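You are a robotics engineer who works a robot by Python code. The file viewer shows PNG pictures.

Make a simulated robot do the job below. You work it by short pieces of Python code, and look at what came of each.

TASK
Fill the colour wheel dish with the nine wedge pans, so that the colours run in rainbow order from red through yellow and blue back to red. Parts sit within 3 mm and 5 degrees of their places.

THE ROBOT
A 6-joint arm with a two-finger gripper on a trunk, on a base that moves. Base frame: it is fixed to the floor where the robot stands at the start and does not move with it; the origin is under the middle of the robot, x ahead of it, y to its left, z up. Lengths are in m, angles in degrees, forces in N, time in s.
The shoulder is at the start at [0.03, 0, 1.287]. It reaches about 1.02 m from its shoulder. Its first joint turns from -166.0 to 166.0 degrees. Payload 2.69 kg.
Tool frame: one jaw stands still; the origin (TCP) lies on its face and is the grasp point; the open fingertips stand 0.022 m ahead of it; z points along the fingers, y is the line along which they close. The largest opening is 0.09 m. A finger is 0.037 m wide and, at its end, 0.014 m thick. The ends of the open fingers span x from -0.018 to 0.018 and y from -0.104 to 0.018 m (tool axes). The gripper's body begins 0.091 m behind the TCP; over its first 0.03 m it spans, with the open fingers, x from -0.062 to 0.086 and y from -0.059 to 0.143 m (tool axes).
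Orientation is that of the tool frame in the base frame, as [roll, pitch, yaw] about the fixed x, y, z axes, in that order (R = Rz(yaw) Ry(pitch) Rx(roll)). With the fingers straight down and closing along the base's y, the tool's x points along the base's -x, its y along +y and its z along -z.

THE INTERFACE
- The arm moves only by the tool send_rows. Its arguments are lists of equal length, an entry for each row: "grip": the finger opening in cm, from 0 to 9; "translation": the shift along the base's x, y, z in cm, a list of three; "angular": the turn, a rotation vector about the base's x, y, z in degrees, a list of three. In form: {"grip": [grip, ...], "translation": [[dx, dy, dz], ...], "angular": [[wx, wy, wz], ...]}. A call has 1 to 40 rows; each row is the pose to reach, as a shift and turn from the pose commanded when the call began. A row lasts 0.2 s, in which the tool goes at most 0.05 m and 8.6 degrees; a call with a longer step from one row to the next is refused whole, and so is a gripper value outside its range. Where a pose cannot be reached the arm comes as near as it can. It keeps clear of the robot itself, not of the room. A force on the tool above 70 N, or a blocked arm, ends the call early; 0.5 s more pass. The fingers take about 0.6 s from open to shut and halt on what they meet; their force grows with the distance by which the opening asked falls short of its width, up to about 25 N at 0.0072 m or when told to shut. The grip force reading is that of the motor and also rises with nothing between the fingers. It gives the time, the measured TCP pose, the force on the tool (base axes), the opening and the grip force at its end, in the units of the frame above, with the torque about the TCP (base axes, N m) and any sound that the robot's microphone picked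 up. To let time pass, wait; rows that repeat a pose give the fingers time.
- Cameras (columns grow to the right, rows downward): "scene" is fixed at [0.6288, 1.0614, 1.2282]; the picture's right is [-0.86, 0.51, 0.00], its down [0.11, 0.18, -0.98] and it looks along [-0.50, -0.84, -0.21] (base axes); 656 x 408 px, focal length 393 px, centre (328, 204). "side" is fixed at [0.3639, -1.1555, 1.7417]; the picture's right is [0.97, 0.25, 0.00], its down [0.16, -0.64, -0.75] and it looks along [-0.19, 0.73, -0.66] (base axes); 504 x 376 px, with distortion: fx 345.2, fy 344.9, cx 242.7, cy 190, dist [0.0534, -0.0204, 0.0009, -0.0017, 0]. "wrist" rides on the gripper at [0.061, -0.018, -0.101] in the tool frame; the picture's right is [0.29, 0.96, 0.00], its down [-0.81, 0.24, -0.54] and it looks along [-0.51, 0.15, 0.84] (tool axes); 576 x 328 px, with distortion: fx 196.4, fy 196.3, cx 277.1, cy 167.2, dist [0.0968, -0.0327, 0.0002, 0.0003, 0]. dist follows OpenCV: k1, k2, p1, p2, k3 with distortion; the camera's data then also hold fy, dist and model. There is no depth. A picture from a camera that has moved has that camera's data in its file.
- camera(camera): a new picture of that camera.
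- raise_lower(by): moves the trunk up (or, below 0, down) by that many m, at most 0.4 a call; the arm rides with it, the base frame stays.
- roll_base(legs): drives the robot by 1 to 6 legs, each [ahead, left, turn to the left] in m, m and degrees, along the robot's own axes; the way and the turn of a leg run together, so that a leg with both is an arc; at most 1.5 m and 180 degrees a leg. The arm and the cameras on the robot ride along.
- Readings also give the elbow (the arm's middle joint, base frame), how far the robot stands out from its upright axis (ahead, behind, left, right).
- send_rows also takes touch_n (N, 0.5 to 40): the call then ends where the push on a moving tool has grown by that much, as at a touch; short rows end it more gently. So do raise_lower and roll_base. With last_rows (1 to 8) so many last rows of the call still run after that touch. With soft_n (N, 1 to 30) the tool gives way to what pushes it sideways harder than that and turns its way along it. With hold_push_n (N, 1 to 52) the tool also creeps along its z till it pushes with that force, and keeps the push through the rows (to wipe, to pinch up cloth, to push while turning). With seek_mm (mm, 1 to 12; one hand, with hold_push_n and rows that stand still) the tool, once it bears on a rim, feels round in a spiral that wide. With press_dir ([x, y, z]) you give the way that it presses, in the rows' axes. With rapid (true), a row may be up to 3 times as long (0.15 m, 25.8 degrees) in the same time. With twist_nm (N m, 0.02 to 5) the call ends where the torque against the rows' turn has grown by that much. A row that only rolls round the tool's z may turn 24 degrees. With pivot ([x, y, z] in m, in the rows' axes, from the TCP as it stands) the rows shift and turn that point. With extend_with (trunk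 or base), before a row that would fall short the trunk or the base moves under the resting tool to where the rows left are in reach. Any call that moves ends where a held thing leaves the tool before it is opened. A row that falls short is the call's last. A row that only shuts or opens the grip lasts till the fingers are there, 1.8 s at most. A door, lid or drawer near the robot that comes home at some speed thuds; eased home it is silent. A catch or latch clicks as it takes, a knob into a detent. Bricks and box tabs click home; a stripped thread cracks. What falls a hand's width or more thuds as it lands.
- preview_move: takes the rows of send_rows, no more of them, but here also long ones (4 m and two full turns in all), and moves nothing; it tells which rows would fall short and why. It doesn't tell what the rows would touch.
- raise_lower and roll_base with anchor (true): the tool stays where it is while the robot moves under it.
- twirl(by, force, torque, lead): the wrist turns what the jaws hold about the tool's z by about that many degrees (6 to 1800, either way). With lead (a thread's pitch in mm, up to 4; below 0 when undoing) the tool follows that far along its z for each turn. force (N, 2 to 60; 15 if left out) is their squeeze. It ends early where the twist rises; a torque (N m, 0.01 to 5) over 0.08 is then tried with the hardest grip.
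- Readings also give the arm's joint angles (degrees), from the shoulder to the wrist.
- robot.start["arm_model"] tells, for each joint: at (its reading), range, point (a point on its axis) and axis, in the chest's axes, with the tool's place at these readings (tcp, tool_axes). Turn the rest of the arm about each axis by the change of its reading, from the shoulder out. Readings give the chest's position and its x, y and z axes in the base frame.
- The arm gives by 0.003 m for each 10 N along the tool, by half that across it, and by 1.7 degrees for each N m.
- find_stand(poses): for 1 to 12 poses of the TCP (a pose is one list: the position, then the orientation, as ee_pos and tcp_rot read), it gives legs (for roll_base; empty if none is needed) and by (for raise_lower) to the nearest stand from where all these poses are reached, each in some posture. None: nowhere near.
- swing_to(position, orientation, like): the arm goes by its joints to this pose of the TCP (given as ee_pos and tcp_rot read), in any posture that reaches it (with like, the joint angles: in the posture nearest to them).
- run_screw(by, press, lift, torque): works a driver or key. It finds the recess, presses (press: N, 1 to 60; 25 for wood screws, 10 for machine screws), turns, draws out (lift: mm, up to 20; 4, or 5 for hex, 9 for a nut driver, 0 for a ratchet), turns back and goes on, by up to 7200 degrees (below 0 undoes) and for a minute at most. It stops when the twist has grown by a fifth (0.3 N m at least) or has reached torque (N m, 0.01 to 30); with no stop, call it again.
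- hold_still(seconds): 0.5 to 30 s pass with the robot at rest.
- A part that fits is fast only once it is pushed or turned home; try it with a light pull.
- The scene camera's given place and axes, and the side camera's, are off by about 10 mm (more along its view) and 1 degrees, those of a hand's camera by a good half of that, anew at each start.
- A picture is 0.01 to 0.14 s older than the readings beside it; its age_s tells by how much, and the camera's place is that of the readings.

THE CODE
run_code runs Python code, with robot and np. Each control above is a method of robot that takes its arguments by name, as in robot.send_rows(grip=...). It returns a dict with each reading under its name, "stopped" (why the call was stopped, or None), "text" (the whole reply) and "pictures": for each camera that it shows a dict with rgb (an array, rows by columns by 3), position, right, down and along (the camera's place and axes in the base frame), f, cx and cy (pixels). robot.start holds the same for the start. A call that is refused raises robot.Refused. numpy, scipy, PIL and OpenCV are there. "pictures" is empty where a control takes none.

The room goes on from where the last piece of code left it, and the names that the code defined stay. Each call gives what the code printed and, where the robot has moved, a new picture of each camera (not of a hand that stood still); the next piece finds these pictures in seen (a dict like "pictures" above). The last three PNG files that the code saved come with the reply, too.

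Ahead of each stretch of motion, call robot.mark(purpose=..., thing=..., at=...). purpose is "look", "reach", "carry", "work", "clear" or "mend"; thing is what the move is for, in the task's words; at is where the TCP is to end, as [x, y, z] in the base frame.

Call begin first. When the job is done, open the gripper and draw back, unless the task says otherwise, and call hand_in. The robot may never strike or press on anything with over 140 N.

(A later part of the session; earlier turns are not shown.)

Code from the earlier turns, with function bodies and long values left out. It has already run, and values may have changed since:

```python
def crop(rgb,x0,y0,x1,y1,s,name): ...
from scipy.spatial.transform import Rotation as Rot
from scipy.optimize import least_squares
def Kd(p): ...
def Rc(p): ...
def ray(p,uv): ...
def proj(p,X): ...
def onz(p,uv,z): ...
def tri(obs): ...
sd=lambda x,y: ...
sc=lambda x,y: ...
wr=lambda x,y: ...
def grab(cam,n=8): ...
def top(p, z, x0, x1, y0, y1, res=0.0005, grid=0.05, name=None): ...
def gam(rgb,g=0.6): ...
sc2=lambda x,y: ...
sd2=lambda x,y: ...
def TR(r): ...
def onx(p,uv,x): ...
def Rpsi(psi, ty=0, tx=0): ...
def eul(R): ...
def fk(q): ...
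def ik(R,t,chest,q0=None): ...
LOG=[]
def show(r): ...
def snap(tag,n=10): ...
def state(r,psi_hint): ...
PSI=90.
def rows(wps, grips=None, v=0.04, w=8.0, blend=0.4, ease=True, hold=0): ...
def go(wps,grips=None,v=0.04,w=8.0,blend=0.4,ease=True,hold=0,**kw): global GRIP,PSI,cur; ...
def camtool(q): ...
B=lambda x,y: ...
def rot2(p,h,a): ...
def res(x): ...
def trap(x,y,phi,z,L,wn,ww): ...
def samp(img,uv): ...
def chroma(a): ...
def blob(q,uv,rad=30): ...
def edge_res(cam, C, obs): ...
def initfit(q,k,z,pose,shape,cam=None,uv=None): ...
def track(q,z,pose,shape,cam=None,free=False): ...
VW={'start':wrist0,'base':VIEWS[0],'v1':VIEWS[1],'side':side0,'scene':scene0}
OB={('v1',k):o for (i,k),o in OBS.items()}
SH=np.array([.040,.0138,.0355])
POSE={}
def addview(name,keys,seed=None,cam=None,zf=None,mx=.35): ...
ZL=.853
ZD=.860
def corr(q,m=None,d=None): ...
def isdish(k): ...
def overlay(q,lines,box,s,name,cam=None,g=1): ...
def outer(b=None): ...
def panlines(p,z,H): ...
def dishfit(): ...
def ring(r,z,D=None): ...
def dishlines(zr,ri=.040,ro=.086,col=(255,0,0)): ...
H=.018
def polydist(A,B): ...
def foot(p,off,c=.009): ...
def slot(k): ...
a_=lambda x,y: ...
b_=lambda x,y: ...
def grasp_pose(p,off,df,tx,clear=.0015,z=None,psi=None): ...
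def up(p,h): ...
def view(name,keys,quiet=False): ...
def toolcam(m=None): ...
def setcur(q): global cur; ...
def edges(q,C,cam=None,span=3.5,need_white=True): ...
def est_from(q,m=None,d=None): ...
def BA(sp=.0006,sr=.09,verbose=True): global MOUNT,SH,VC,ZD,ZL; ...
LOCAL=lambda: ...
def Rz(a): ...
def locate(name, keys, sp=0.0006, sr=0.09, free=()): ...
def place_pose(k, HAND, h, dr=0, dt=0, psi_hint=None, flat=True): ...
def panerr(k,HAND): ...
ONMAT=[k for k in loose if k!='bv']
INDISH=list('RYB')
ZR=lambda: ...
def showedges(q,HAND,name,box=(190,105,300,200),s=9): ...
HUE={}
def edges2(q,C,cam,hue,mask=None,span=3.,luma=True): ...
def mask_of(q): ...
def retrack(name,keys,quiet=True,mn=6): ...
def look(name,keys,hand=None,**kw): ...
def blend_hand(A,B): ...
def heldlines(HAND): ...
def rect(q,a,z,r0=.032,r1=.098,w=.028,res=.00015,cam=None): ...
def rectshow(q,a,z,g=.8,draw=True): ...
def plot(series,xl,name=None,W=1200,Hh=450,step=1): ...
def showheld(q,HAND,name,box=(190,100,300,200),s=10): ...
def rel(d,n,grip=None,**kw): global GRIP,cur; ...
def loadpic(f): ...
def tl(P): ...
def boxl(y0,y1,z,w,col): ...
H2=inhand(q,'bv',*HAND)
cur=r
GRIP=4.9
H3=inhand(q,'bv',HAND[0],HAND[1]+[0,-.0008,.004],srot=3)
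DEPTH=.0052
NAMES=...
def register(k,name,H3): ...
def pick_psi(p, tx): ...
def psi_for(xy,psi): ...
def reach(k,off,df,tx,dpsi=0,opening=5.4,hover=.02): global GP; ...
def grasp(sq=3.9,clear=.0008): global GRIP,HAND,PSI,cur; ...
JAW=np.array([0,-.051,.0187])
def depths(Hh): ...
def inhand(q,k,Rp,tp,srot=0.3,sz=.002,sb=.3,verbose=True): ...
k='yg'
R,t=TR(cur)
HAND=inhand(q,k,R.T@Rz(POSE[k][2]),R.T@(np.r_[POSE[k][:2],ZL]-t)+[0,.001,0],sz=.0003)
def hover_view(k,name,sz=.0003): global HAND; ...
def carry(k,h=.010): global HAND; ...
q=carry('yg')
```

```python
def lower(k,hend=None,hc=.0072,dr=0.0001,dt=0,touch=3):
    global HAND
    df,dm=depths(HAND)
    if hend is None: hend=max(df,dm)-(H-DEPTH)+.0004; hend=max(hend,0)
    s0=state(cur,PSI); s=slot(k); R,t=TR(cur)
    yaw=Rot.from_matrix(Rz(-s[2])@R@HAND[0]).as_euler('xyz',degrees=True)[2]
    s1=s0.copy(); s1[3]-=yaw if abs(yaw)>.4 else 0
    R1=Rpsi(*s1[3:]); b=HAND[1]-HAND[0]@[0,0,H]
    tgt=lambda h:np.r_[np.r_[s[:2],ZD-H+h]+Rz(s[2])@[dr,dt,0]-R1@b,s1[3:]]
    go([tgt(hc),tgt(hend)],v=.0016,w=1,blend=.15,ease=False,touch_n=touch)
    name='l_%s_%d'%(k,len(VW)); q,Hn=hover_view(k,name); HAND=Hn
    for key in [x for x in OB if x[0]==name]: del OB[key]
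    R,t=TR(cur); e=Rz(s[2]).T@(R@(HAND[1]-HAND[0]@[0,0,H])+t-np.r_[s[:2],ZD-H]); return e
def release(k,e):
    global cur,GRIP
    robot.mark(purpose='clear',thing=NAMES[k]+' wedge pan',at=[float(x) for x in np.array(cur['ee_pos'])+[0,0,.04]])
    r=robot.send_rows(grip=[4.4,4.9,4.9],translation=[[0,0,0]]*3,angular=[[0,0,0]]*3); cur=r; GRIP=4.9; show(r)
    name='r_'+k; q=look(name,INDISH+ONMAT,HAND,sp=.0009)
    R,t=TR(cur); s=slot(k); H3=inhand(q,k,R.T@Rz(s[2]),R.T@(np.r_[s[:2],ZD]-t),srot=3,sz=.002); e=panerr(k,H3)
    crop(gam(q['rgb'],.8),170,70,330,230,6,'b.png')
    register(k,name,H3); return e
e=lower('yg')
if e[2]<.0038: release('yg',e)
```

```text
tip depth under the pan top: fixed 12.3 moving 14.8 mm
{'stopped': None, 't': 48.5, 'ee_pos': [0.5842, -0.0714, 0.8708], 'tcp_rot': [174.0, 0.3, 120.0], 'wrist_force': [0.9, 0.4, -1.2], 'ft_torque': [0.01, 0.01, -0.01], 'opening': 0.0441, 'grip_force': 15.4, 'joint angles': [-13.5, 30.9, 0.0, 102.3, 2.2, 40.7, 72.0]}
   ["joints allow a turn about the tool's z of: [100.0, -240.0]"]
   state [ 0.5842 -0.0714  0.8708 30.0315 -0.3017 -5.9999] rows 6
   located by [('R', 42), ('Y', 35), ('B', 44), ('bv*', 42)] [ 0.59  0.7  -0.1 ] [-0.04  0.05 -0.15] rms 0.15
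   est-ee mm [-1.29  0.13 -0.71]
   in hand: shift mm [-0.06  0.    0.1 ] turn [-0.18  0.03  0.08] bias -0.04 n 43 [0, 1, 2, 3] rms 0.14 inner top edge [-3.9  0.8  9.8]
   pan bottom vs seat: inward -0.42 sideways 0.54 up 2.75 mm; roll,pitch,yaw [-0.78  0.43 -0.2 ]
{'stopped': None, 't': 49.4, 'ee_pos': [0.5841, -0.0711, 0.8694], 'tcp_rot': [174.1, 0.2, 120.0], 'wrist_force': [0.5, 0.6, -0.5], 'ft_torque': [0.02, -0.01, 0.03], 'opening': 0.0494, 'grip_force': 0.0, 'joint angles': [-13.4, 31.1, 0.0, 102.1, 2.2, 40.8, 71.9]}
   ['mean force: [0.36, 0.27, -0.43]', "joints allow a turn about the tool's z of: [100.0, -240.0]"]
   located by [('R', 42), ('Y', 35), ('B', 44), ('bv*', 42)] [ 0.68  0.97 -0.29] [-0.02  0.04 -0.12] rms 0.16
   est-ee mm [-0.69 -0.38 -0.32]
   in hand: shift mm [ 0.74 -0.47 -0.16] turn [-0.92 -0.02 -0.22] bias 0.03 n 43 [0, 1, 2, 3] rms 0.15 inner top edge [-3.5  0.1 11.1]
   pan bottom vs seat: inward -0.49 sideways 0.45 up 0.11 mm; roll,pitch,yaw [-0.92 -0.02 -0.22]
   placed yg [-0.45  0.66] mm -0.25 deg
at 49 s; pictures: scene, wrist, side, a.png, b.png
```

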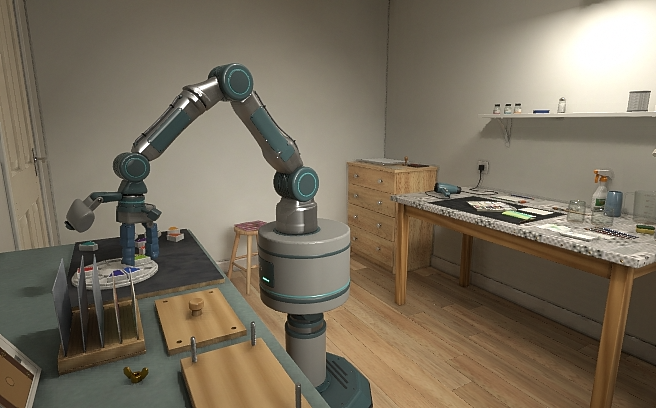

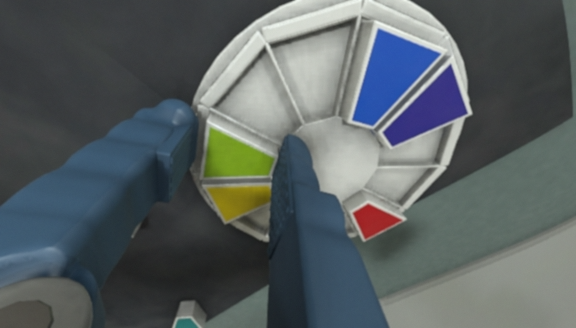

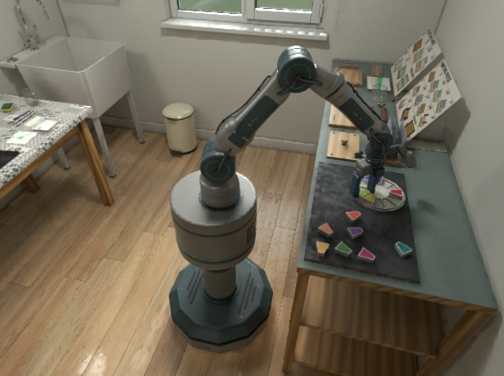

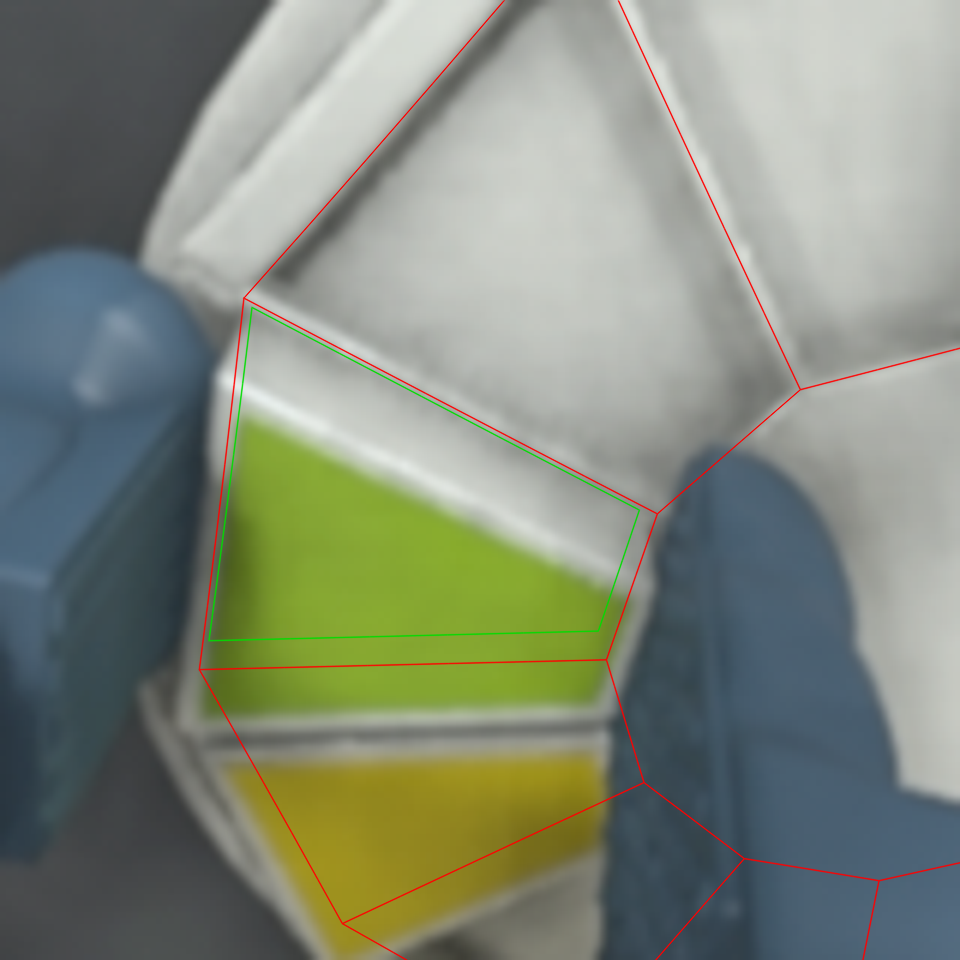

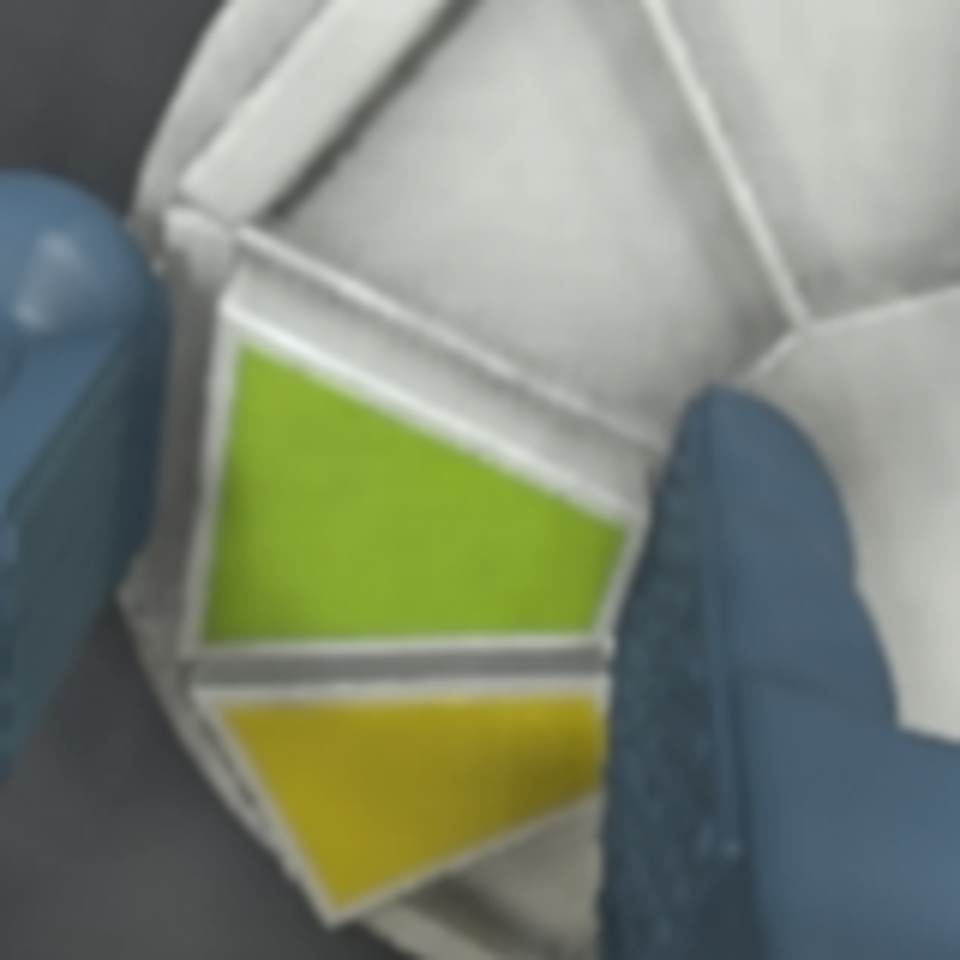

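```python
def reach(k,off,df,tx,dpsi=0,opening=5.4,hover=.02):
    global GP
    GP=dict(k=k,off=off,df=df,tx=tx,dpsi=dpsi)
    gp=grasp_pose(POSE[k],off,df,tx,psi=psi_for(POSE[k],POSE[k][2])+dpsi)
    robot.mark(purpose='reach',thing=NAMES[k]+' wedge pan',at=[float(x) for x in gp[:3]])
    s0=state(cur,PSI); w1=up(s0,.042); w1[:3]+=Rz(s0[3])@[.003,0,0]; w2=up(gp,.052); wps=[w1,w2,up(gp,hover)]; gs=[GRIP,opening,opening]
    a=rows(wps,gs); pv=robot.preview_move(**a)['text']; print(pv,len(a['grip']),'joints',ik(Rpsi(*gp[3:]),gp[:3],np.array(cur['chest position']))[0].round(0))
    if 'every row is in reach' not in pv: return None
    r=go(wps,gs)
    q=look('p_'+k,INDISH+ONMAT,None,sp=.0008); retrack('p_'+k,[k],quiet=False)
    crop(gam(q['rgb'],.8),0,0,576,328,2,'a.png'); return q
q=reach('yo',-.0035,.0110,-5,dpsi=2)
if q is not None: BA(verbose=False); DISH=dishfit(); setcur(q); print(POSE['yo'])
```

```text
every row is in reach 19 joints [ 25.  21.   0. 122.  -8.  35. 163.]
{'stopped': None, 't': 54.3, 'ee_pos': [0.4286, -0.4143, 0.8822], 'tcp_rot': [174.9, -0.3, -1.4], 'wrist_force': [-0.2, -0.5, 0.7], 'ft_torque': [0.02, 0.0, -0.01], 'opening': 0.0532, 'grip_force': 0.0, 'joint angles': [24.6, 18.1, 0.0, 121.9, -7.5, 37.9, 162.9]}
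   ["joints allow a turn about the tool's z of: [10.0, -330.0]"]
   state [  0.4286  -0.4143   0.8822 -91.4268   0.3012  -5.0999] rows 19
   located by [('o', 40), ('yo', 43), ('g', 17)] [-0.78  0.41 -0.53] [-0.19 -0.    0.21] rms 0.38
   est-ee mm [-1.12  0.55 -0.69]
   p_yo yo [0.18 0.05 0.13] 43 [0, 1, 2, 3] 0.28
mount mm [2.11 0.28 4.34] +- [0.25 0.24 0.21] deg [ 0.14 -0.4  -0.16] ZL,ZD 0.8499 0.8582 SH [40.1863 13.9027 35.5838]
dish [ 0.6219 -0.0544 -0.2612  0.0627] [ 0.06 -0.02 -0.   -0.02  0.06  0.02 -0.04 -0.04 -0.04]
   est-ee mm [-0.96  0.86 -1.2 ]
[  0.4332  -0.39   -93.3769]
at 54 s; pictures: scene, wrist, side, a.png
```

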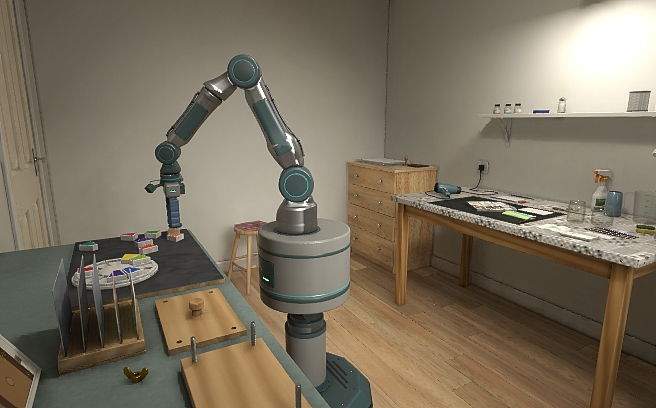

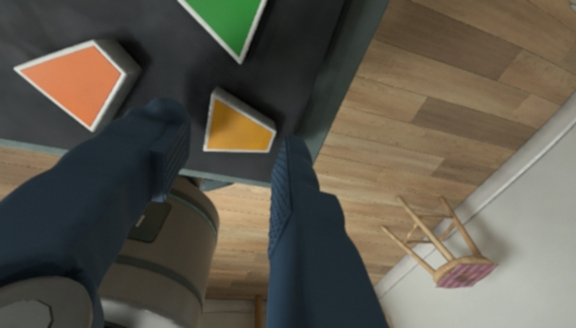

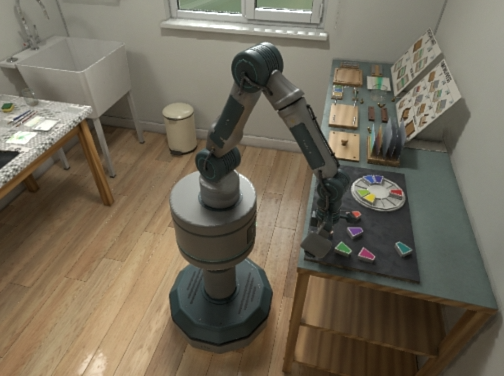

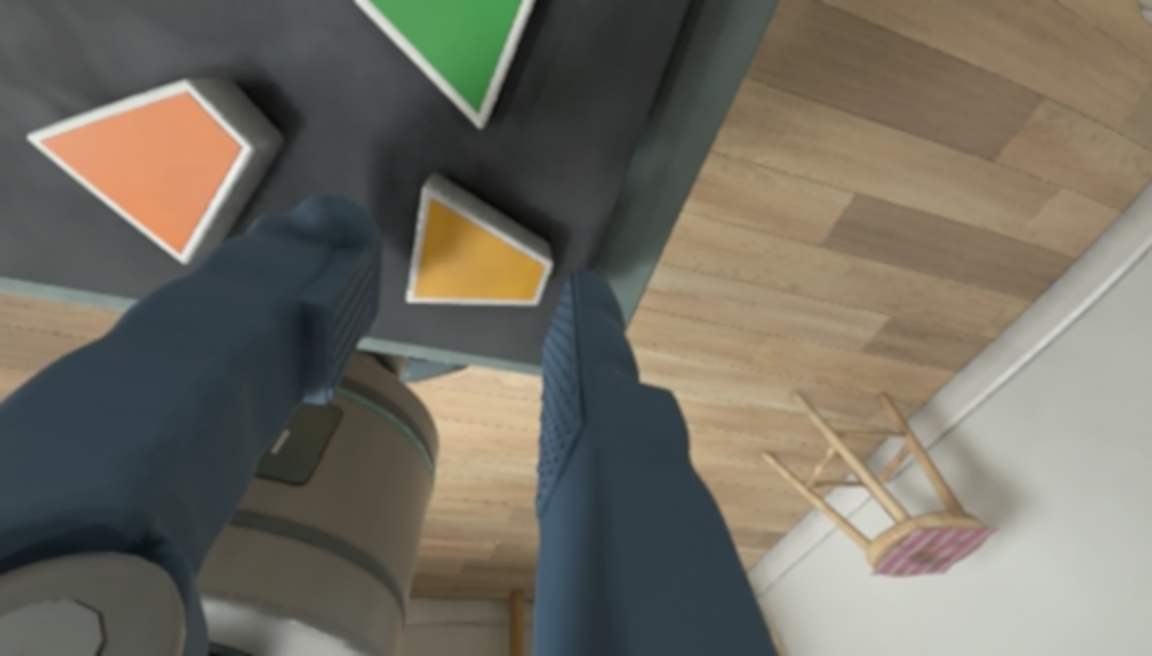

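```python
def grasp(sq=3.9,clear=.0006):
    global cur,GRIP,PSI,HAND
    k=GP['k']; gp=grasp_pose(POSE[k],GP['off'],GP['df'],GP['tx'],clear=clear,psi=psi_for(POSE[k],POSE[k][2])+GP['dpsi'])
    a=rows([gp],[5.1],v=.008,w=3,hold=1)
    for g in(4.5,sq,sq): a['grip'].append(g); a['translation'].append(a['translation'][-1]); a['angular'].append(a['angular'][-1])
    r=robot.send_rows(**a); cur=r; GRIP=sq; PSI=state(r,gp[3])[3]; LOG.append(r); show(r)
    ONMAT.remove(k)
    R,t=Rpsi(*gp[3:]),gp[:3]; Hg=(R.T@Rz(POSE[k][2]),R.T@(np.r_[POSE[k][:2],ZL]-t)+[0,.002,0])
    q=look('g_'+k,INDISH+ONMAT,Hg,sp=.0008)
    R,t=TR(cur); HAND=inhand(q,k,R.T@Rz(POSE[k][2]),R.T@(np.r_[POSE[k][:2],ZL]-t+Rz(POSE[k][2])@[.001,0,0]),srot=.4,sz=.0004)
    print('   pan now at',((R@HAND[1]+t-np.r_[POSE[k][:2],ZL])*1e3).round(2),Rot.from_matrix(Rz(-POSE[k][2])@R@HAND[0]).as_euler('xyz',degrees=True).round(2))
    depths(HAND); showheld(q,HAND,'c.png',box=(170,90,320,210),s=7); return q
GP['dpsi']=0
q=grasp()
ok=.042<cur['opening']<.046 and cur['grip_force']>8
if ok: q=carry('yo')
```

```text
{'stopped': None, 't': 56.9, 'ee_pos': [0.4293, -0.4128, 0.8614], 'tcp_rot': [175.1, -0.2, -3.1], 'wrist_force': [-0.5, -1.1, 1.6], 'ft_torque': [0.03, 0.07, 0.04], 'opening': 0.0442, 'grip_force': 14.6, 'joint angles': [24.4, 20.2, 0.0, 122.7, -7.8, 35.2, 165.2]}
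   ['mean force: [0.0, -0.16, 0.27]', "joints allow a turn about the tool's z of: [0.0, -330.0]"]
   located by [('o', 40), ('g', 17)] [ 0.86  0.19 -1.12] [-0.09 -0.07  0.15] rms 0.35
   est-ee mm [-1.05  1.93 -0.02]
   in hand: shift mm [ 0.53 -0.37  0.04] turn [-0.12  0.05  0.47] bias -0.08 n 41 [0, 1, 2, 3] rms 0.08 inner top edge [ 4.4  0.9 11.7]
   pan now at [ 0.49 -0.66 -0.07] [-0.12  0.05  0.47]
   tip depth under the pan top: fixed 10.3 moving 11.5 mm
every row is in reach 27
{'stopped': None, 't': 63.2, 'ee_pos': [0.6275, -0.0973, 0.8806], 'tcp_rot': [174.8, -0.2, 179.0], 'wrist_force': [-0.7, -0.7, 0.2], 'ft_torque': [0.02, -0.01, 0.01], 'opening': 0.0442, 'grip_force': 14.8, 'joint angles': [-8.6, 37.0, 0.0, 89.2, 6.5, 53.2, 5.9]}
   ["joints allow a turn about the tool's z of: [160.0, -170.0]"]
   state [ 0.6275 -0.0973  0.8806 88.9818  0.2008 -5.2   ] rows 27
   located by [('Y', 45), ('B', 42), ('bv*', 43), ('yg*', 43)] [-1.21 -0.84  1.27] [ 0.04 -0.01  0.03] rms 0.4
   est-ee mm [-0.9   0.13 -0.22]
   in hand: shift mm [-0.18 -0.13  0.23] turn [-0.21 -0.07  0.34] bias 0.05 n 43 [0, 1, 2, 3] rms 0.18 inner top edge [ 4.3  0.7 12. ]
   pan bottom vs seat: inward -0.40 sideways -0.46 up 10.22 mm; roll,pitch,yaw [-0.35 -0.43 -0.36]
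at 63 s; pictures: scene, wrist, side, c.png, a.png
```

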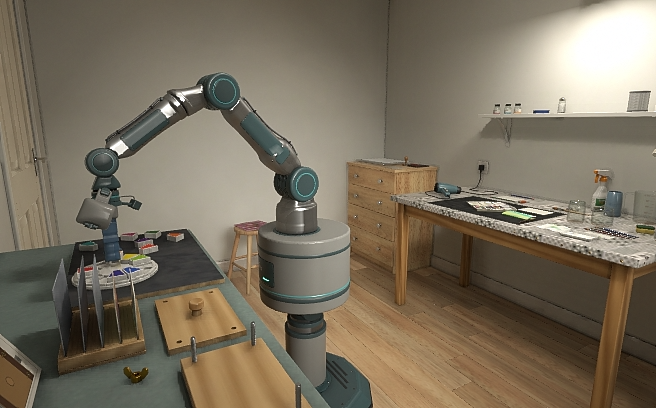

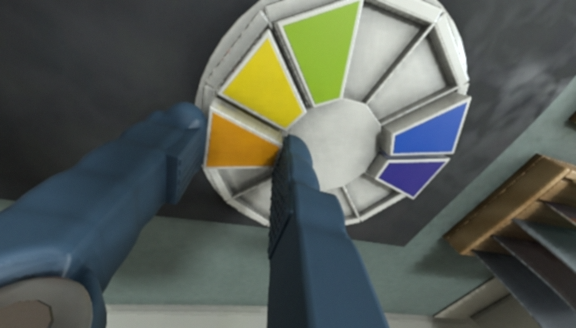

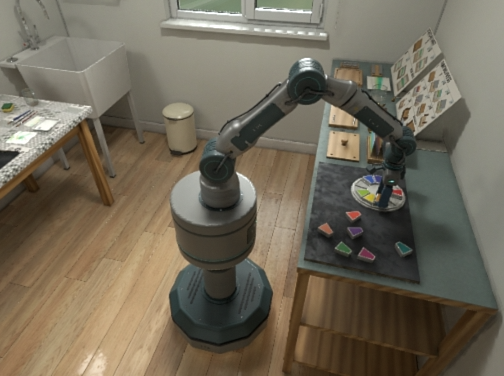

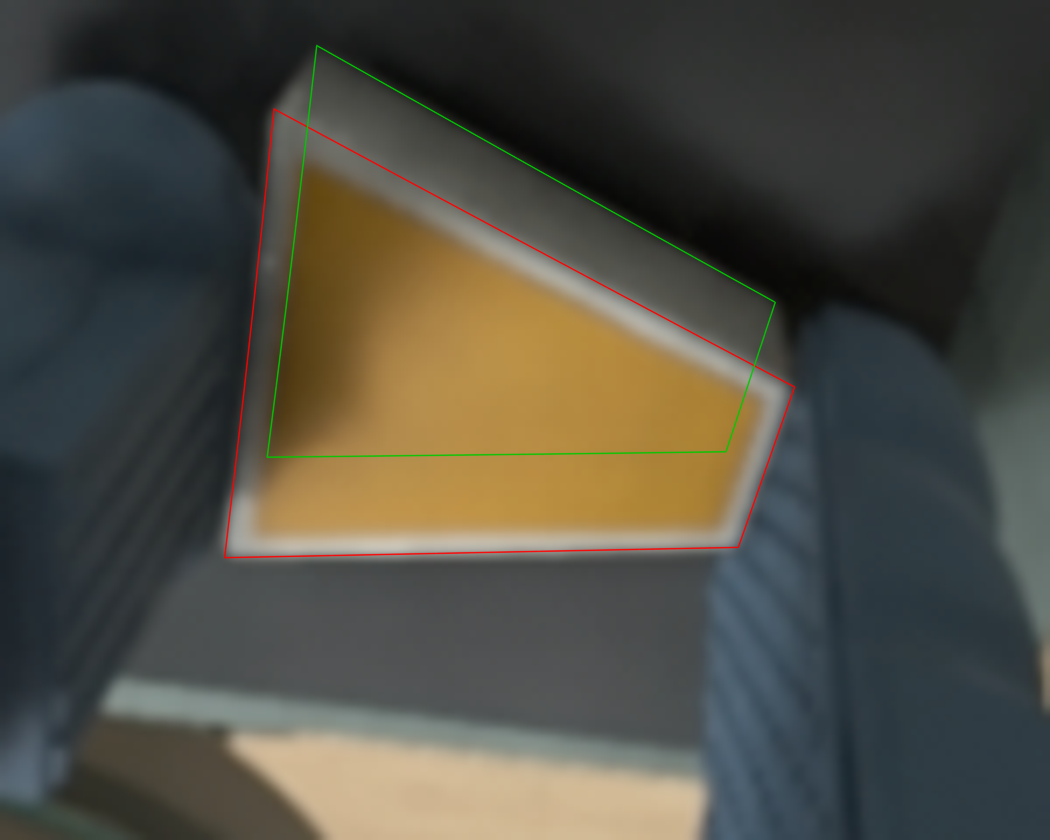

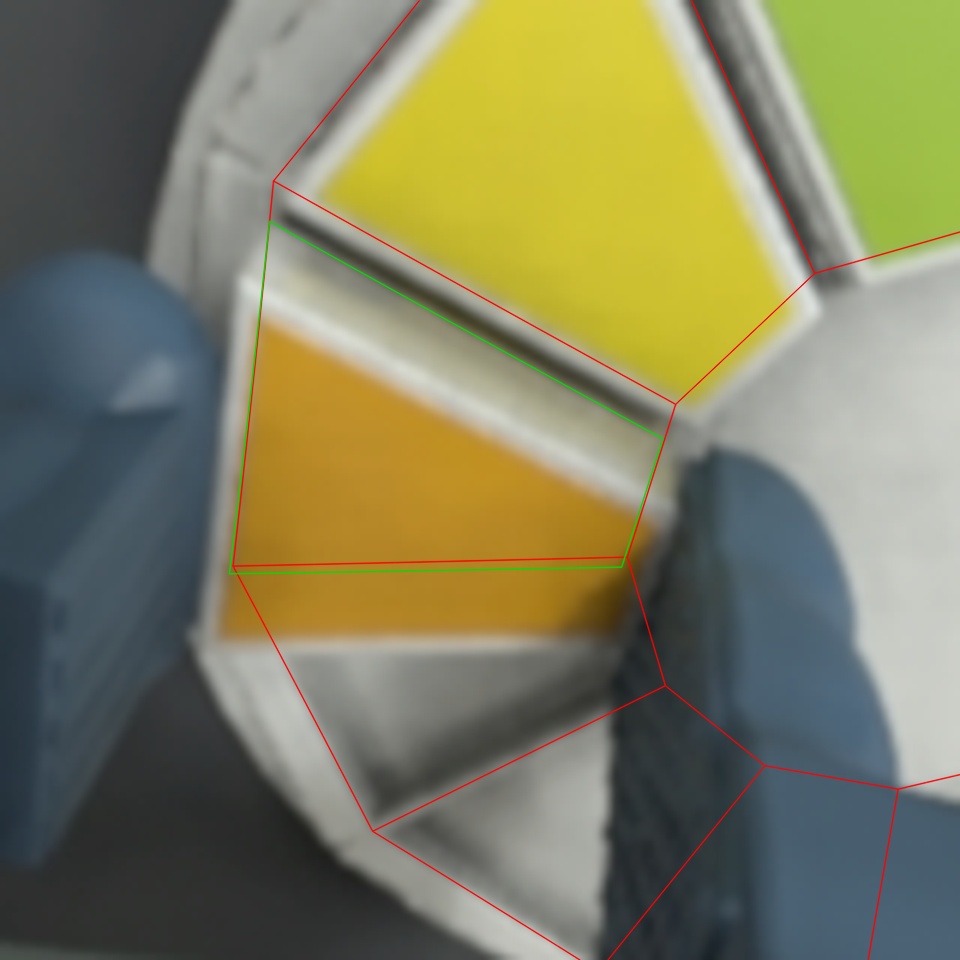

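```python
def refit(name,k=None):
    global DISH,HAND
    BA(verbose=False); retrack(name,INDISH,quiet=False); DISH=dishfit(); setcur(VW[name])
    if k: HAND=inhand(VW[name],k,*HAND,sz=.0003); panerr(k,HAND)
refit('h_yo','yo')
for k in INDISH:
    if k.endswith('*'): s=slot(k[:-1]); print(k,(Rz(s[2])[:2,:2].T@(POSE[k][:2]-s[:2])*1e3).round(2),((POSE[k][2]-s[2]+180)%360-180).round(2))
q=VW['h_yo']; cam=corr(q)
for k in INDISH:
    if ('h_yo',k) in OB:
        ob=OB[('h_yo',k)]; rs=edge_res(cam,trap(*POSE[k],ZD,*SH),ob); print(k,[(e,rs[[o[0]==e for o in ob]].mean().round(2)) for e in range(4)])
```

```text
mount mm [2.35 0.11 4.14] +- [0.22 0.21 0.2 ] deg [ 0.1  -0.4  -0.19] ZL,ZD 0.8499 0.8582 SH [40.263  13.982  35.6684]
   h_yo Y [-0.06  0.1  -0.19] 45 [0, 1, 2, 3] 0.17
   h_yo B [-0.02 -0.04  0.06] 43 [0, 1, 2, 3] 0.09
   h_yo bv* [0.04 0.07 0.04] 43 [0, 1, 2, 3] 0.16
   h_yo yg* [ 0.13 -0.13 -0.11] 43 [0, 1, 2, 3] 0.36
dish [ 0.6221 -0.0542 -0.2763  0.0627] [ 0.03 -0.03  0.    0.    0.04  0.01 -0.04 -0.02 -0.03]
   est-ee mm [-0.5   0.27 -0.56]
   in hand: shift mm [ 0.06 -0.09  0.13] turn [-0.1  -0.1   0.04] bias 0.04 n 42 [0, 1, 2, 3] rms 0.16 inner top edge [ 4.4  0.7 12. ]
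   pan bottom vs seat: inward -0.36 sideways -0.77 up 9.65 mm; roll,pitch,yaw [-0.53 -0.67 -0.28]
bv* [-0. -0.] -0.36
yg* [-0.47  0.26] -0.09
Y [(0, np.float64(-0.06)), (1, np.float64(0.1)), (2, np.float64(0.07)), (3, np.float64(-0.29))]
B [(0, np.float64(-0.12)), (1, np.float64(0.01)), (2, np.float64(0.01)), (3, np.float64(0.1))]
bv* [(0, np.float64(0.09)), (1, np.float64(0.22)), (2, np.float64(0.1)), (3, np.float64(0.14))]
yg* [(0, np.float64(-0.13)), (1, np.float64(-0.74)), (2, np.float64(-0.14)), (3, np.float64(-0.22))]
at 63 s; pictures: none, as the robot has not moved
```

```python
e=lower('yo',hend=.0008)
if e[2]<.0036: release('yo',e)
```

```text
tip depth under the pan top: fixed 10.0 moving 11.0 mm
{'stopped': "stopped in row 6: the force on the tool changed by as much as was asked; the commanded pose now lies on the row's line, as far along as the tool got", 't': 65.1, 'ee_pos': [0.6251, -0.0961, 0.8731], 'tcp_rot': [175.1, -0.3, 179.1], 'wrist_force': [0.5, 0.7, 0.8], 'ft_torque': [-0.01, -0.01, 0.05], 'opening': 0.0442, 'grip_force': 15.3, 'joint angles': [-8.8, 37.2, 0.0, 89.8, 6.3, 52.4, 6.0]}
   ["joints allow a turn about the tool's z of: [160.0, -170.0]", "stopped in row 6: the force on the tool changed by as much as was asked; the commanded pose now lies on the row's line, as far along as the tool got"]
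   state [ 0.6251 -0.0961  0.8731 89.0743  0.3011 -4.8999] rows 6
   located by [('Y', 32), ('B', 43), ('bv*', 43), ('yg*', 45)] [ 0.31 -0.62 -1.18] [ 0.24 -0.11 -0.09] rms 0.27
   est-ee mm [ 0.4  -0.38  0.68]
   in hand: shift mm [-0.07 -0.02  0.12] turn [-0.07 -0.12 -0.04] bias 0.03 n 43 [0, 1, 2, 3] rms 0.16 inner top edge [ 4.3  0.7 12.1]
   pan bottom vs seat: inward 0.10 sideways 0.55 up 3.32 mm; roll,pitch,yaw [-0.68 -0.6  -0.16]
{'stopped': None, 't': 66.0, 'ee_pos': [0.6249, -0.096, 0.8729], 'tcp_rot': [175.2, -0.3, 179.1], 'wrist_force': [0.8, -0.2, 0.1], 'ft_torque': [-0.01, -0.01, -0.02], 'opening': 0.0486, 'grip_force': 0.0, 'joint angles': [-8.9, 37.2, 0.0, 89.8, 6.2, 52.4, 6.1]}
   ['mean force: [1.4, 0.15, 0.69]', "joints allow a turn about the tool's z of: [160.0, -170.0]"]
   located by [('Y', 33), ('B', 43), ('bv*', 43), ('yg*', 45)] [ 0.41 -0.67 -1.23] [ 0.24 -0.08 -0.09] rms 0.26
   est-ee mm [ 0.47 -0.42  0.52]
   in hand: shift mm [-0.42 -0.59  1.3 ] turn [-1.6  -0.58  0.09] bias 0.0 n 42 [0, 1, 2, 3] rms 0.15 inner top edge [ 3.1 -0.1 16.4]
   pan bottom vs seat: inward -0.29 sideways -0.91 up -1.34 mm; roll,pitch,yaw [-1.6  -0.58  0.1 ]
   placed yo [-0.36  0.24] mm -0.21 deg
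at 66 s; pictures: scene, wrist, side, a.png, b.png
```

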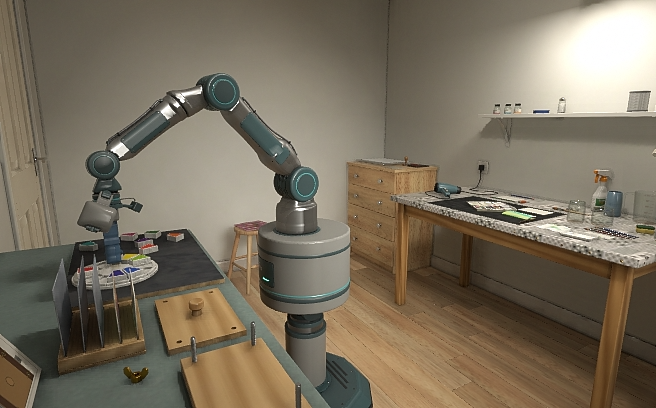

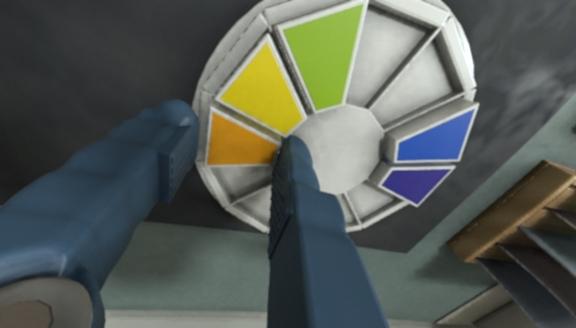

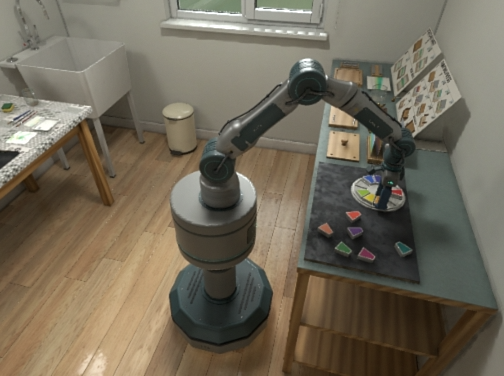

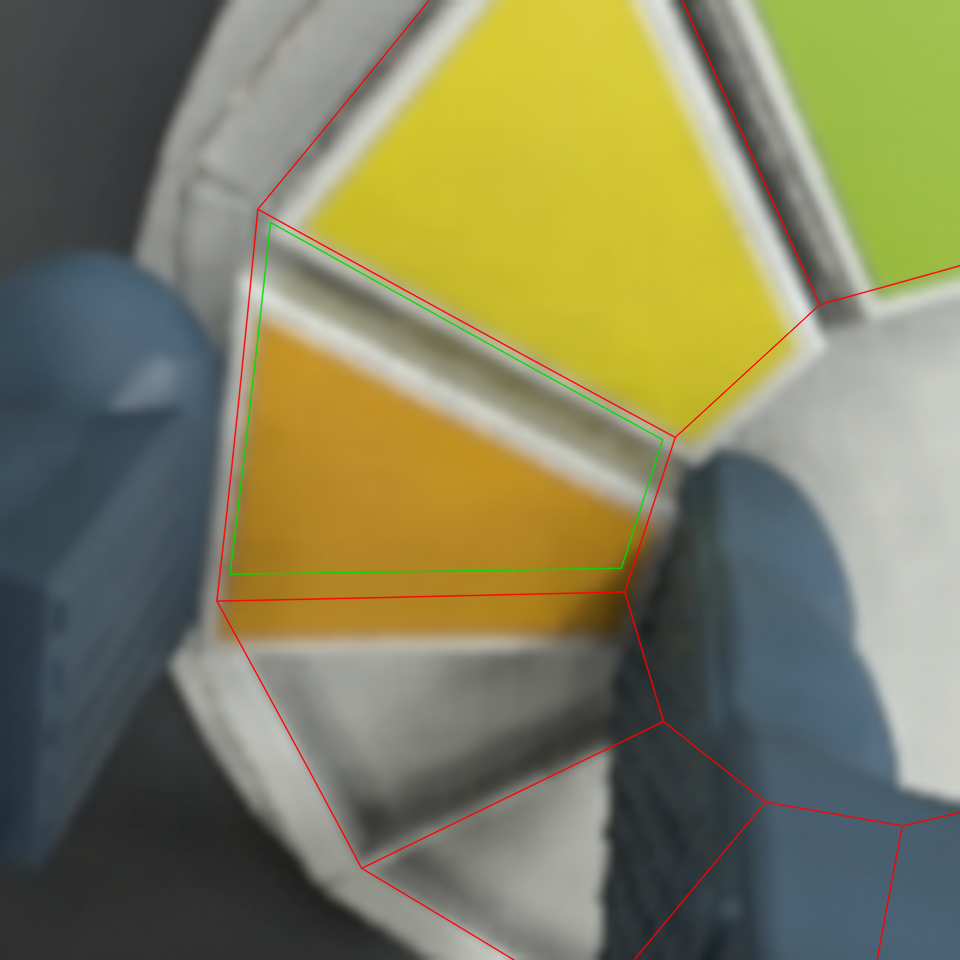

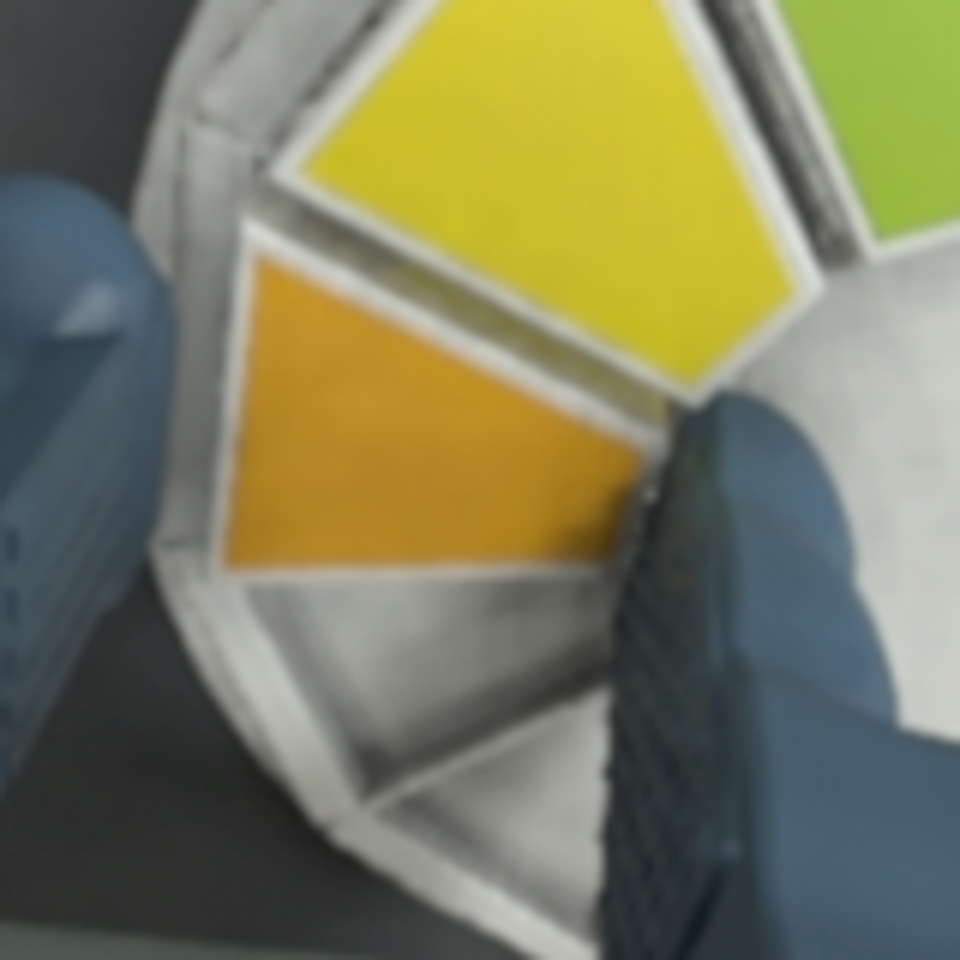

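```python
def free6(name,k,verbose=True):
    q=VW[name]; cam=corr(q); ob=OB[(name,k)]; p=POSE[k]
    def C(x): return LOCAL()@(Rz(p[2])@Rot.from_rotvec(x[3:6]).as_matrix()).T+np.r_[p[:2],ZD]+Rz(p[2])@x[:3]
    s=least_squares(lambda x:np.r_[(edge_res(cam,C(x),ob)-x[6])/.3,x[:3]/.003,x[3:6]/.05,x[6]/.3],np.zeros(7),x_scale=[.001]*3+[.02]*3+[.3],loss='soft_l1',f_scale=2)
    print('  ',name,k,(s.x[:3]*1e3).round(2),np.degrees(s.x[3:6]).round(2),s.x[6].round(2),len(ob))
for n in('h_yo','r_yo'):
    locate(n,['B','bv*','yg*','Y'],sp=.001,free=('Y',)); retrack(n,['Y','B','bv*','yg*'],quiet=False)
    for k in ('Y','yg*','B','bv*'): free6(n,k)
retrack('r_yo',['yo*'],quiet=False); free6('r_yo','yo*')
overlay(VW['r_yo'],[(trap(*POSE[k],ZD,*outer()),(255,0,0),True) for k in INDISH],(190,0,490,240),4,'a.png')
R,t=est_from(VW['r_yo']); print('Y corner in tool frame',(trap(*POSE['Y'],ZD,*outer())[:2]-t)@R*1e3)
R,t=est_from(VW['h8']); print('B corner in tool frame',(trap(*POSE['B'],ZD,*outer())[:2]-t)@R*1e3)
R,t=est_from(VW['r_yg']); print('Y corner in tool frame',(trap(*POSE['Y'],ZD,*outer())[:2]-t)@R*1e3)
```

```text
located by [('B', 43), ('bv*', 43), ('yg*', 43)] [-1.29 -1.04  0.04] [ 0.37 -0.19 -0.05] rms 0.22
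   h_yo Y [-0.35  0.27 -0.34] 45 [0, 1, 2, 3] 0.19
   h_yo B [-0.03 -0.08 -0.07] 43 [0, 1, 2, 3] 0.09
   h_yo bv* [ 0.    0.07 -0.18] 43 [0, 1, 2, 3] 0.14
   h_yo yg* [ 0.01  0.01 -0.07] 43 [0, 1, 2, 3] 0.27
   h_yo Y [ 0.17  0.35 -0.47] [ 0.83  0.34 -0.32] -0.07 45
   h_yo yg* [ 0.09  0.1  -0.57] [2.08 0.53 0.13] -0.24 43
   h_yo B [ 0.01  0.02 -0.1 ] [-0.05  0.35  0.13] 0.06 43
   h_yo bv* [-0.43  0.2  -0.4 ] [-0.4   0.32  0.04] 0.09 43
   located by [('B', 43), ('bv*', 43), ('yg*', 45)] [ 0.14 -0.66 -1.71] [ 0.36 -0.16 -0.17] rms 0.22
   r_yo Y [-0.35  0.24 -0.33] 45 [0, 1, 2, 3] 0.18
   r_yo B [-0.02 -0.07 -0.07] 43 [0, 1, 2, 3] 0.07
   r_yo bv* [-0.    0.08  0.  ] 43 [0, 1, 2, 3] 0.15
   r_yo yg* [0.   0.01 0.03] 45 [0, 1, 2, 3] 0.26
   r_yo Y [0.06 0.4  0.01] [ 0.41  0.29 -0.33] 0.03 45
   r_yo yg* [ 0.1  0.1 -0.5] [1.56 0.73 0.2 ] -0.26 45
   r_yo B [ 0.08 -0.06  0.01] [ 0.1   0.17 -0.  ] 0.03 43
   r_yo bv* [-0.69  0.34 -0.59] [0.24 0.41 0.15] 0.13 43
   r_yo yo* [-0.32  0.16 -0.18] 43 [0, 1, 2, 3] 0.23
   r_yo yo* [ 0.1  -0.34 -1.3 ] [-0.87 -0.73  0.13] -0.05 43
Y corner in tool frame [[31.2381  9.66   15.8896]
 [16.0356  1.1731 15.0651]]
B corner in tool frame [[-15.6399  -0.3001  14.5198]
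 [-30.7504   8.2862  15.8497]]
Y corner in tool frame [[-16.6513   1.6512  11.403 ]
 [-31.7776  10.2596  12.3585]]
at 66 s; pictures: a.png
```

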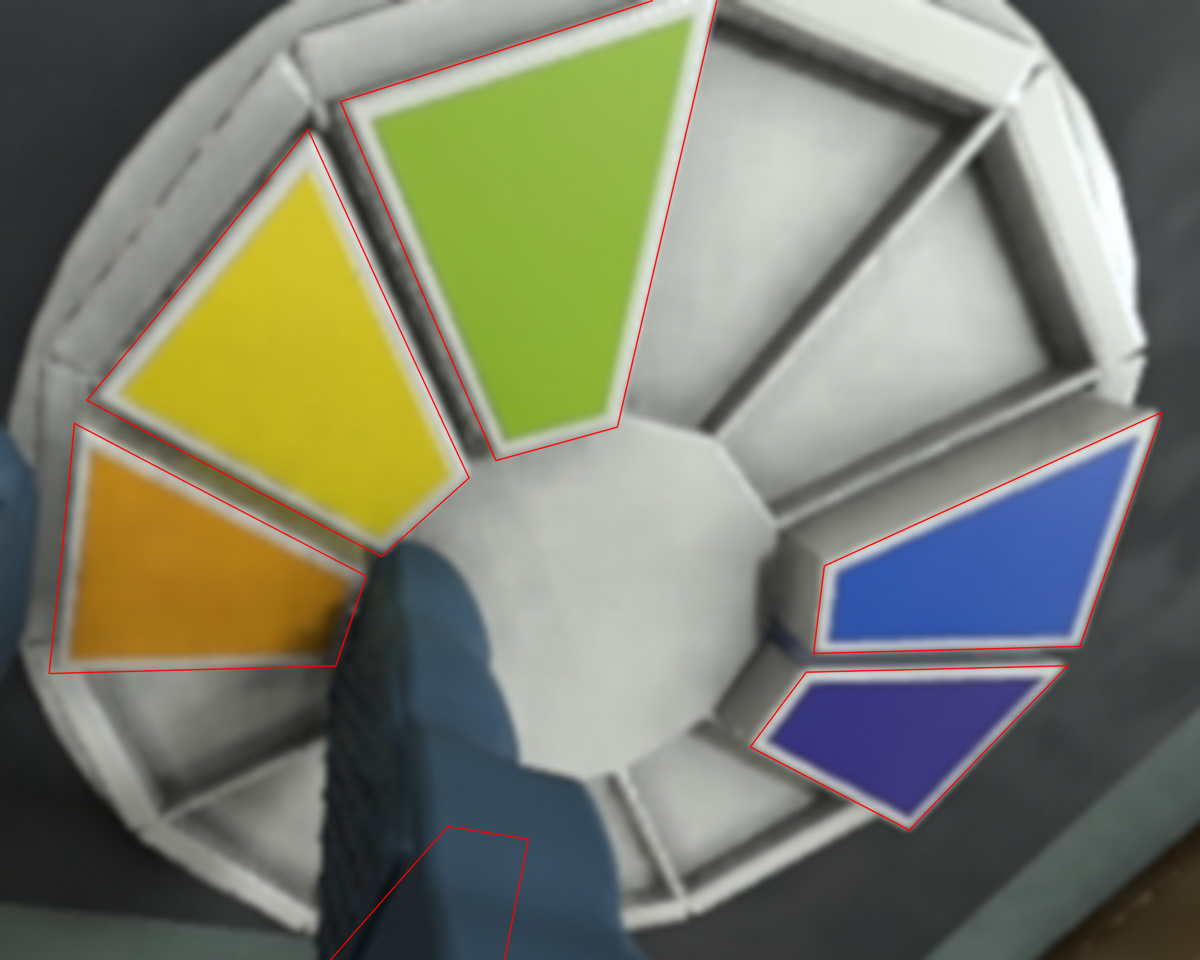

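```python
def foot(p,off,c=.009):
    a=np.radians(p[2]); u=np.array([np.cos(a),np.sin(a)]); n=np.array([-u[1],u[0]]); h=outer()[0]/2
    r=lambda u0,u1,w:np.array([p[:2]+u*uu+n*(off+nn) for uu,nn in((u0,-w),(u1,-w),(u1,w),(u0,w))])
    return r(h,h+.0205,.016),r(-h-c-.02,-h,.022)
def room(k,off): 
    print('   room',k,[(j,i,round(float(polydist(f,trap(*POSE[j],0,*outer())[:,:2]))*1000,1)) for j in ONMAT if j!=k for i,f in enumerate(foot(POSE[k],off)) if polydist(f,trap(*POSE[j],0,*outer())[:,:2])<.015])
def reach(k,off,df,tx,dpsi=0,opening=5.4,hover=.02,side=0,clear=.001):
    global GP
    GP=dict(k=k,off=off,df=df,tx=tx,dpsi=dpsi); room(k,off)
    gp=grasp_pose(POSE[k],off,df,tx,clear=clear,psi=psi_for(POSE[k],POSE[k][2])+dpsi)
    robot.mark(purpose='reach',thing=NAMES[k]+' wedge pan',at=[float(x) for x in gp[:3]])
    s0=state(cur,PSI); w0=up(s0,.004); w0[:3]+=Rz(s0[3])@[.001,side,0]; w1=up(w0,.038); w1[:3]+=Rz(s0[3])@[.002,0,0]
    w2=up(gp,.052); wps=[w0,w1,w2,up(gp,hover)]; gs=[GRIP,GRIP,opening,opening]
    a=rows(wps,gs)
    # a short first row frees the fingers before the lift
    a['grip'].insert(0,GRIP); a['translation'].insert(0,[float(x) for x in (w0-s0)[:3]*100]); a['angular'].insert(0,[0,0,0])
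    pv=robot.preview_move(**a)['text']; print(pv,len(a['grip']),'joints',ik(Rpsi(*gp[3:]),gp[:3],np.array(cur['chest position']))[0].round(0))
    if 'every row is in reach' not in pv: return None
    send(a,gp[3])
    q=look('p_'+k,INDISH+ONMAT,None,sp=.0008); retrack('p_'+k,[k],quiet=False)
    crop(gam(q['rgb'],.8),0,0,576,328,2,'a.png'); return q
def send(a,psi,**kw):
    global cur,PSI,GRIP
    r=robot.send_rows(**a,**kw); cur=r; PSI=state(r,psi)[3]; GRIP=a['grip'][-1]; LOG.append(r); show(r); return r
setcur(VW['r_yo'])
q=reach('g',.0055,.011,-5,side=-.0012)
if q is not None: BA(verbose=False); DISH=dishfit(); setcur(q); print(POSE['g']); room('g',.0055)
```

```text
est-ee mm [ 0.36 -0.3   0.18]
   room g [('m', 0, 2.5), ('o', 1, 14.0)]
every row is in reach 20 joints [ 19.  28.  -0. 111.  -1.  37. 101.]
{'stopped': None, 't': 71.1, 'ee_pos': [0.5257, -0.3827, 0.8803], 'tcp_rot': [175.0, -0.2, 61.1], 'wrist_force': [-0.4, -0.1, 0.2], 'ft_torque': [0.01, 0.05, 0.0], 'opening': 0.0539, 'grip_force': 0.2, 'joint angles': [18.9, 25.3, 0.0, 109.9, -1.0, 39.8, 100.9]}
   ["joints allow a turn about the tool's z of: [70.0, -270.0]"]
   located by [('m', 43), ('o', 38), ('g', 42)] [-1.68 -1.05  0.47] [-0.06 -0.44 -0.09] rms 0.21
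   est-ee mm [-1.98 -0.61  1.25]
   p_g g [-0.04 -0.14 -0.07] 42 [0, 1, 2, 3] 0.12
mount mm [ 2.17 -0.05  4.16] +- [0.19 0.19 0.2 ] deg [ 0.06 -0.41 -0.23] ZL,ZD 0.8499 0.8583 SH [40.2498 13.9936 35.6747]
dish [ 0.622  -0.0541 -0.2282  0.0627] [ 0.02 -0.03  0.    0.01  0.04 -0.01 -0.03 -0.   -0.02]
   est-ee mm [-1.54 -0.18  1.24]
[  0.5034  -0.3759 -29.3322]
   room g [('m', 0, 2.4), ('o', 1, 14.0)]
at 71 s; pictures: scene, wrist, side, a.png
```

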